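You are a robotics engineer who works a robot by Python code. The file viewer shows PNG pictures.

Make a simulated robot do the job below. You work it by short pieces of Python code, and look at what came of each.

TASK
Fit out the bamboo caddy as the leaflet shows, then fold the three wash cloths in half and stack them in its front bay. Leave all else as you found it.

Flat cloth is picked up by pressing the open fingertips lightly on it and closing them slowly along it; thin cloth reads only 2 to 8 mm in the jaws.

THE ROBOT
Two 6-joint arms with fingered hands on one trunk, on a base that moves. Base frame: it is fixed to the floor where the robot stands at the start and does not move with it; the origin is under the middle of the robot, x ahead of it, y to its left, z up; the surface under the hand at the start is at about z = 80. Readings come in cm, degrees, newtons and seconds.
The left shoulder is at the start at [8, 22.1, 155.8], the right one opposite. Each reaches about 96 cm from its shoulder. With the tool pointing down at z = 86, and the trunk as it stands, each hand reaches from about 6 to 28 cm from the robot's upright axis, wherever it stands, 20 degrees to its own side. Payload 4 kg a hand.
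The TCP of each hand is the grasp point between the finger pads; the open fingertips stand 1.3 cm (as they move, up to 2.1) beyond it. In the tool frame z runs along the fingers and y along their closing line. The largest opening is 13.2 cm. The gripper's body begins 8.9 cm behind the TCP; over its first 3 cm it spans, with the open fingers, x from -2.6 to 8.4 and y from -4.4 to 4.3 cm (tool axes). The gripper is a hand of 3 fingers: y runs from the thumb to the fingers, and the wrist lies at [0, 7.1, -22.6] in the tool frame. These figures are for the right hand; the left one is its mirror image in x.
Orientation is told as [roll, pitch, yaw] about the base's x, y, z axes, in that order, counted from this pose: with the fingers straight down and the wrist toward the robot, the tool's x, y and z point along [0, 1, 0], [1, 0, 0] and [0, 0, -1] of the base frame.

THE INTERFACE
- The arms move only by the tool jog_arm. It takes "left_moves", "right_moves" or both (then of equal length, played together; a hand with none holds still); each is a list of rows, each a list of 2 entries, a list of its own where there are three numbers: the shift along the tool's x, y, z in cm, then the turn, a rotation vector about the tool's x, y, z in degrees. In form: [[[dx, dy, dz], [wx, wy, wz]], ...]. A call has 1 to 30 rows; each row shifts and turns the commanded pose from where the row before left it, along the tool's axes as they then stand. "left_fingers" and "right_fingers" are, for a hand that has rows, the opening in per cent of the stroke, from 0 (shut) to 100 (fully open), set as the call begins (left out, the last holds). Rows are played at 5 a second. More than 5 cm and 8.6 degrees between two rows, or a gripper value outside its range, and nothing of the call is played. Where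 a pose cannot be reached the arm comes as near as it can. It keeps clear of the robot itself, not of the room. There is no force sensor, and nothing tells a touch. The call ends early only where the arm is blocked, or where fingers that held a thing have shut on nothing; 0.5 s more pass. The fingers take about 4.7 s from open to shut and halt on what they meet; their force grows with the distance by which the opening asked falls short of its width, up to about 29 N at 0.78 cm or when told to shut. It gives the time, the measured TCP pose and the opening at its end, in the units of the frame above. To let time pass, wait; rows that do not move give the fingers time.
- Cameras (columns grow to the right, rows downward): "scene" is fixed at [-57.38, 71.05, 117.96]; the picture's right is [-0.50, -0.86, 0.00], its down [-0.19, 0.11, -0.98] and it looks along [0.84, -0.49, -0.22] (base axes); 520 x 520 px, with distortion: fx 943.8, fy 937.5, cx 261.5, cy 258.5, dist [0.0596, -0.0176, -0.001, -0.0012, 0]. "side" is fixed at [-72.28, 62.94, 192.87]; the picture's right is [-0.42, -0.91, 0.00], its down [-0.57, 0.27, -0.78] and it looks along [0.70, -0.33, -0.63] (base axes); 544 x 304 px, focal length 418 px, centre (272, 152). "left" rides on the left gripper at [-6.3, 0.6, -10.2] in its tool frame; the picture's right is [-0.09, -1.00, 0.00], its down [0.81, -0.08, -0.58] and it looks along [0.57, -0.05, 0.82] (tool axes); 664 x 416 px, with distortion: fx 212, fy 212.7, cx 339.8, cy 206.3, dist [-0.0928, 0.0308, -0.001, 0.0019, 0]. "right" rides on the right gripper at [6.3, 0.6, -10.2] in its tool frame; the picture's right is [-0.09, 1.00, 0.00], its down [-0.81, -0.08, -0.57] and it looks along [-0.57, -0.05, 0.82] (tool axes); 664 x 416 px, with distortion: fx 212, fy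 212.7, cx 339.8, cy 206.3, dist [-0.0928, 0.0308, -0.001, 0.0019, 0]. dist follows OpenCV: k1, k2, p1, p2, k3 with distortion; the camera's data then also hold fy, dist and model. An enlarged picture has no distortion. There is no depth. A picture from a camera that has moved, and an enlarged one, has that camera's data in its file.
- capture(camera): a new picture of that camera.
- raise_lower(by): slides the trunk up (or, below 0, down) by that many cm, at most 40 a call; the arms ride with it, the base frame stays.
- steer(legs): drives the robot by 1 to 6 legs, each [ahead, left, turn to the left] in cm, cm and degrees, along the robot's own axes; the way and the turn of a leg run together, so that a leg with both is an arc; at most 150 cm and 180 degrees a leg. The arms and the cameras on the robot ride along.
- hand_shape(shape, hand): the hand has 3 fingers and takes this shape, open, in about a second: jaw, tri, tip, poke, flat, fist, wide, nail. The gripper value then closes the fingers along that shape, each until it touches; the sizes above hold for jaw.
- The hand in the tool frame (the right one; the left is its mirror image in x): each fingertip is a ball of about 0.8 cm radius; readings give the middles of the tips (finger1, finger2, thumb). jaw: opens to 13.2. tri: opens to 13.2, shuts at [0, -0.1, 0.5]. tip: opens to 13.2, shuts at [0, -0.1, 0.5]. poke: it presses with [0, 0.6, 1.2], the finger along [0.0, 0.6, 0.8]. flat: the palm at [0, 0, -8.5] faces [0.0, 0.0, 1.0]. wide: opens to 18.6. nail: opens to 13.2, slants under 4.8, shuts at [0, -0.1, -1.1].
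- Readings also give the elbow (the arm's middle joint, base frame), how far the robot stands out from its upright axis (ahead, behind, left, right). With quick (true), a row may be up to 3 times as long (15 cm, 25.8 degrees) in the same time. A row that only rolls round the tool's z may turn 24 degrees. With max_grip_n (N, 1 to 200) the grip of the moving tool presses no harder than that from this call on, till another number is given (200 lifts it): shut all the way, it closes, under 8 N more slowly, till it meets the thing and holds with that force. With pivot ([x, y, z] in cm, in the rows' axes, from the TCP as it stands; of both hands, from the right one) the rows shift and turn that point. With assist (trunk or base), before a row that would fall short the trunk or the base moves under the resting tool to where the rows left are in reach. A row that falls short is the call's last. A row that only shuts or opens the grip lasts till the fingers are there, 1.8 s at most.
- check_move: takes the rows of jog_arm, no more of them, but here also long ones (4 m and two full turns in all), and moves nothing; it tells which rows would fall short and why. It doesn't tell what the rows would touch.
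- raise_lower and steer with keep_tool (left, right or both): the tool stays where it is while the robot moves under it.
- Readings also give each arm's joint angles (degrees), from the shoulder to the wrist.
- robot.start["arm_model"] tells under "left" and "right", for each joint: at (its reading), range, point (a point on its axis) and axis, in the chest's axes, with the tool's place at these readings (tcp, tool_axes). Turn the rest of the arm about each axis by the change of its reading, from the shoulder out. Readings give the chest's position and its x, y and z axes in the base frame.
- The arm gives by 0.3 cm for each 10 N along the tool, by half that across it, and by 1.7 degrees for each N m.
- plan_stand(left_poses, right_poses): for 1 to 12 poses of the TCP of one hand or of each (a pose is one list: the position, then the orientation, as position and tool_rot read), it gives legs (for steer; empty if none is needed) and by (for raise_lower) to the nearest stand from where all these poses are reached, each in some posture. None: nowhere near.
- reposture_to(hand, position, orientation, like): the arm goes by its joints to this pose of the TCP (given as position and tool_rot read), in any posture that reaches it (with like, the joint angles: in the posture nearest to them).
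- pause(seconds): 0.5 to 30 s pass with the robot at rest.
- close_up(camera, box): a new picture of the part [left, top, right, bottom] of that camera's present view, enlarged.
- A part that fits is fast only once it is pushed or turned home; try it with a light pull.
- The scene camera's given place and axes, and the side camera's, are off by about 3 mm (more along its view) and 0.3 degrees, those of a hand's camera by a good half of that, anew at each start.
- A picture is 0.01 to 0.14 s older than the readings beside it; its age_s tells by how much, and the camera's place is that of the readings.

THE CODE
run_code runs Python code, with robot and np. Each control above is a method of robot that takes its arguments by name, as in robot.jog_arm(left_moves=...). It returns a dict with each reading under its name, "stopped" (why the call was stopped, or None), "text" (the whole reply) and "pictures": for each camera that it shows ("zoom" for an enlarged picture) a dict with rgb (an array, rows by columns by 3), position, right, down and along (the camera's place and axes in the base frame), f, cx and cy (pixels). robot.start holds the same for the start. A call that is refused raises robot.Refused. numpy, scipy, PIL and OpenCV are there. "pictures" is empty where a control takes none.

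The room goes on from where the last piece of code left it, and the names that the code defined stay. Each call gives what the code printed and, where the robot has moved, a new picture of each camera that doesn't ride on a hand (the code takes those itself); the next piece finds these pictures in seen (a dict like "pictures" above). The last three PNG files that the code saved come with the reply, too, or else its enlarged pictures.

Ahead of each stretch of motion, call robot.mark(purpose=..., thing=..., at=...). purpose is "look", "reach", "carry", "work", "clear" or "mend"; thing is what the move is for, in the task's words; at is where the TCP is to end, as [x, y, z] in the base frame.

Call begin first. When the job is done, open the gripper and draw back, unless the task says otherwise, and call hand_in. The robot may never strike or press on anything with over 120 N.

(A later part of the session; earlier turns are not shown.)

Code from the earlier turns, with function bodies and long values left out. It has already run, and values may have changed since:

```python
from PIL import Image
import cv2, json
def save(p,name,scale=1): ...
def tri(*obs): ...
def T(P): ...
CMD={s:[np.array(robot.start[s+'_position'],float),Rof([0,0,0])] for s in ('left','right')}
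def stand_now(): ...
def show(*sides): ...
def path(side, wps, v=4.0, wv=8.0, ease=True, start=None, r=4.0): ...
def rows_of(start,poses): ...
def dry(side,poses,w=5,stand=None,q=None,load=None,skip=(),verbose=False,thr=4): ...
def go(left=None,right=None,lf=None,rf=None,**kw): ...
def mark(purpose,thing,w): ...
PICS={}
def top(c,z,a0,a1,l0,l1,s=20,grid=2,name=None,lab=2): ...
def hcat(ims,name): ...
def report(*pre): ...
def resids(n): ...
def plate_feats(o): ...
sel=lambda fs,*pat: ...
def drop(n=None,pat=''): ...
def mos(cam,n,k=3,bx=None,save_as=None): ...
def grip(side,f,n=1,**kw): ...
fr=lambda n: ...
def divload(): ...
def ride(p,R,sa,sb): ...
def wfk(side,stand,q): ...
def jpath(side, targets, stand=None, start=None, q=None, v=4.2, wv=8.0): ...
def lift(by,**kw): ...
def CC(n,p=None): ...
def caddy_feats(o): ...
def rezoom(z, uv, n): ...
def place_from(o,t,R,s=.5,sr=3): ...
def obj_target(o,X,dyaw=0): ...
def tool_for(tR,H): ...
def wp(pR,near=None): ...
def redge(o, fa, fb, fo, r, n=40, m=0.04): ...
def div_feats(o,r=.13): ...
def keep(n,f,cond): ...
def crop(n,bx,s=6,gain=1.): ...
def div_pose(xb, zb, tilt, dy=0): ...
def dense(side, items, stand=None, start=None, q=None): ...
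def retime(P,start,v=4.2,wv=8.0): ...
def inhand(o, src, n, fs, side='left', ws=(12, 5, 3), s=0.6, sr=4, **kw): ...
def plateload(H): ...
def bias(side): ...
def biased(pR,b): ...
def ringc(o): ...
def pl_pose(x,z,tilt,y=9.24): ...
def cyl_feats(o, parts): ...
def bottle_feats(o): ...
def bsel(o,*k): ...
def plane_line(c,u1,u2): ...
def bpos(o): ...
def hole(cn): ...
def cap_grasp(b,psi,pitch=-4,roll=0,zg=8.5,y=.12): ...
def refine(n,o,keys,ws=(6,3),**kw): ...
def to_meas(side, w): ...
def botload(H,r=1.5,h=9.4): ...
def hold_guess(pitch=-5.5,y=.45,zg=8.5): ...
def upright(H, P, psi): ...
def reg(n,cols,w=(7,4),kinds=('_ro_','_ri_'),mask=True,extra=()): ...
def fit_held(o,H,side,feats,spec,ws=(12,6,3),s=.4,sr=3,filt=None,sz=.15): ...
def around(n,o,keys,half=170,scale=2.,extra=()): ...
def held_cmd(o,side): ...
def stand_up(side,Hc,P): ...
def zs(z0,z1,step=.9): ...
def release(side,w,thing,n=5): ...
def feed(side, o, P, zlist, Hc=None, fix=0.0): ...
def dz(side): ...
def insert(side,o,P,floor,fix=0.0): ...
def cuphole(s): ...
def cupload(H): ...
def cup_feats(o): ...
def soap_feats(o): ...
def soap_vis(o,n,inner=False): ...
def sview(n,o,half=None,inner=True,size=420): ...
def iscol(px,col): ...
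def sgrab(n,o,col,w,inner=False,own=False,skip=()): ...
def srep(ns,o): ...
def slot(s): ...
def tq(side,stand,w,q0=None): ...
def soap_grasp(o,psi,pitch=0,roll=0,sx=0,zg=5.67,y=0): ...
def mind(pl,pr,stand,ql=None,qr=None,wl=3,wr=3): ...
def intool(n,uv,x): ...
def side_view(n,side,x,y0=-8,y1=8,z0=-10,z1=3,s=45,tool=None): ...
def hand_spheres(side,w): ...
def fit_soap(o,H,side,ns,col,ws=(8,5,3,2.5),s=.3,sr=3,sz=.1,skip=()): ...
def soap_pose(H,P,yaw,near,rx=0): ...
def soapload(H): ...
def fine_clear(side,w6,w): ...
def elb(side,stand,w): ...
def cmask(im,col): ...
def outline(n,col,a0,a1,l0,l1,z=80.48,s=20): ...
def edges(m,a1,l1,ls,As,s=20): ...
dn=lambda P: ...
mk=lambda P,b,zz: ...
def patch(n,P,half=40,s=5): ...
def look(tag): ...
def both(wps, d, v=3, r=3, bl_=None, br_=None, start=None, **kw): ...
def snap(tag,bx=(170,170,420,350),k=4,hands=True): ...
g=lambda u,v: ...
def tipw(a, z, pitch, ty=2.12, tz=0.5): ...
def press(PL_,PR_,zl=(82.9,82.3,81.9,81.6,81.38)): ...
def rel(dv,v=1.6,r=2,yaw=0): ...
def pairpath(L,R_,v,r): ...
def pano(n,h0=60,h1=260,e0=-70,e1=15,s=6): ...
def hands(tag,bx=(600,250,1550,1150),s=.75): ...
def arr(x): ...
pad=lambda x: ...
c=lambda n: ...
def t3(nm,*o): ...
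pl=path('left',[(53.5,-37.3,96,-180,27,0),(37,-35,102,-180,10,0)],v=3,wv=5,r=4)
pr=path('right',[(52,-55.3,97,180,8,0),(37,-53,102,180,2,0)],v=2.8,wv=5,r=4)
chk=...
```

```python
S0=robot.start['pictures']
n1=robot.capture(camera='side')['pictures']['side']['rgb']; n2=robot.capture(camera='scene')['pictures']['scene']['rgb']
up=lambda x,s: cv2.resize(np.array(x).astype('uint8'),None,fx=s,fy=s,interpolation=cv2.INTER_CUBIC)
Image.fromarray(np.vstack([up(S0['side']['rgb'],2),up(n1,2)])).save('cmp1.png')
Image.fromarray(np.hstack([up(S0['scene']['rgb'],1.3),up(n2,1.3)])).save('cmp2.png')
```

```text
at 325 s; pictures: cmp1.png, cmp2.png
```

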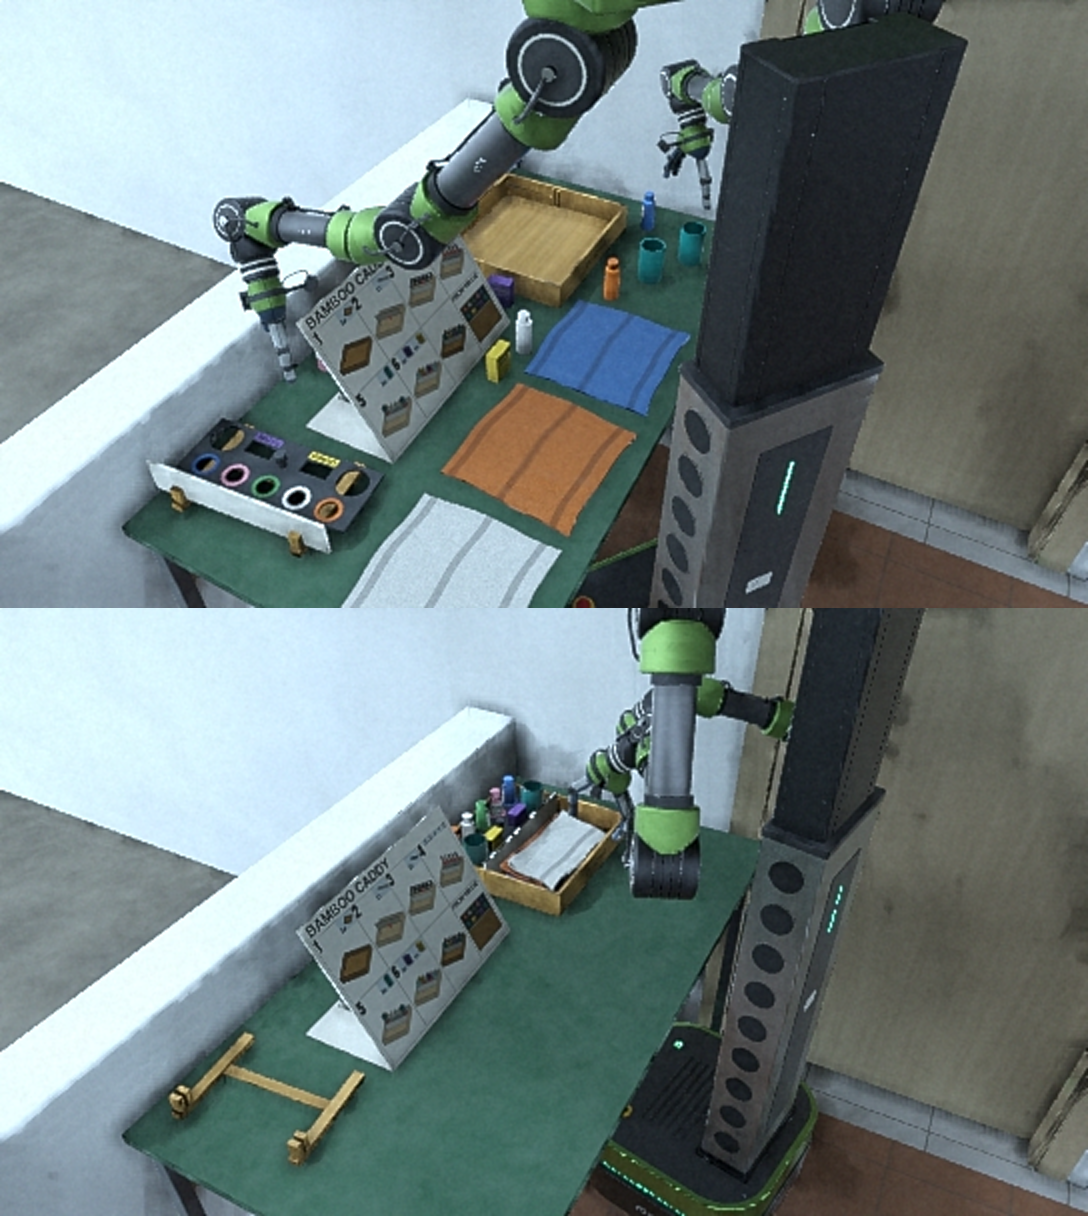

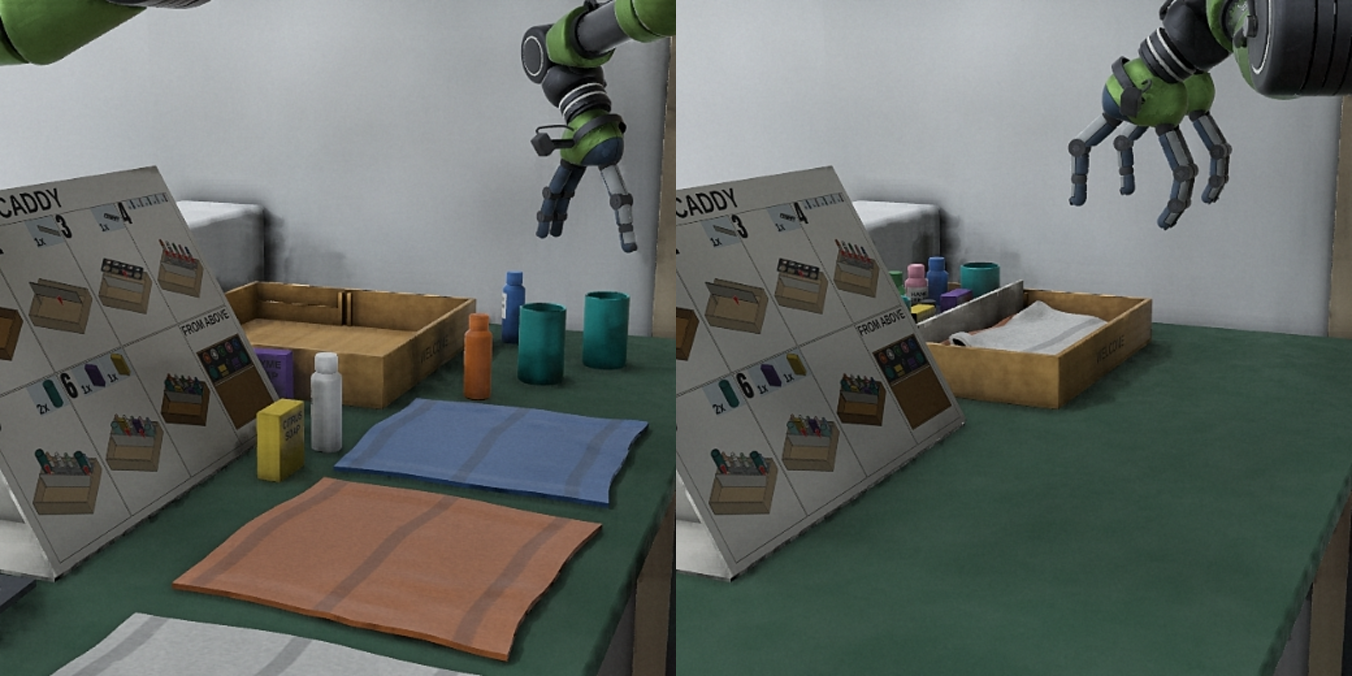

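Request:
hand_in()

```text
Handed in.
```

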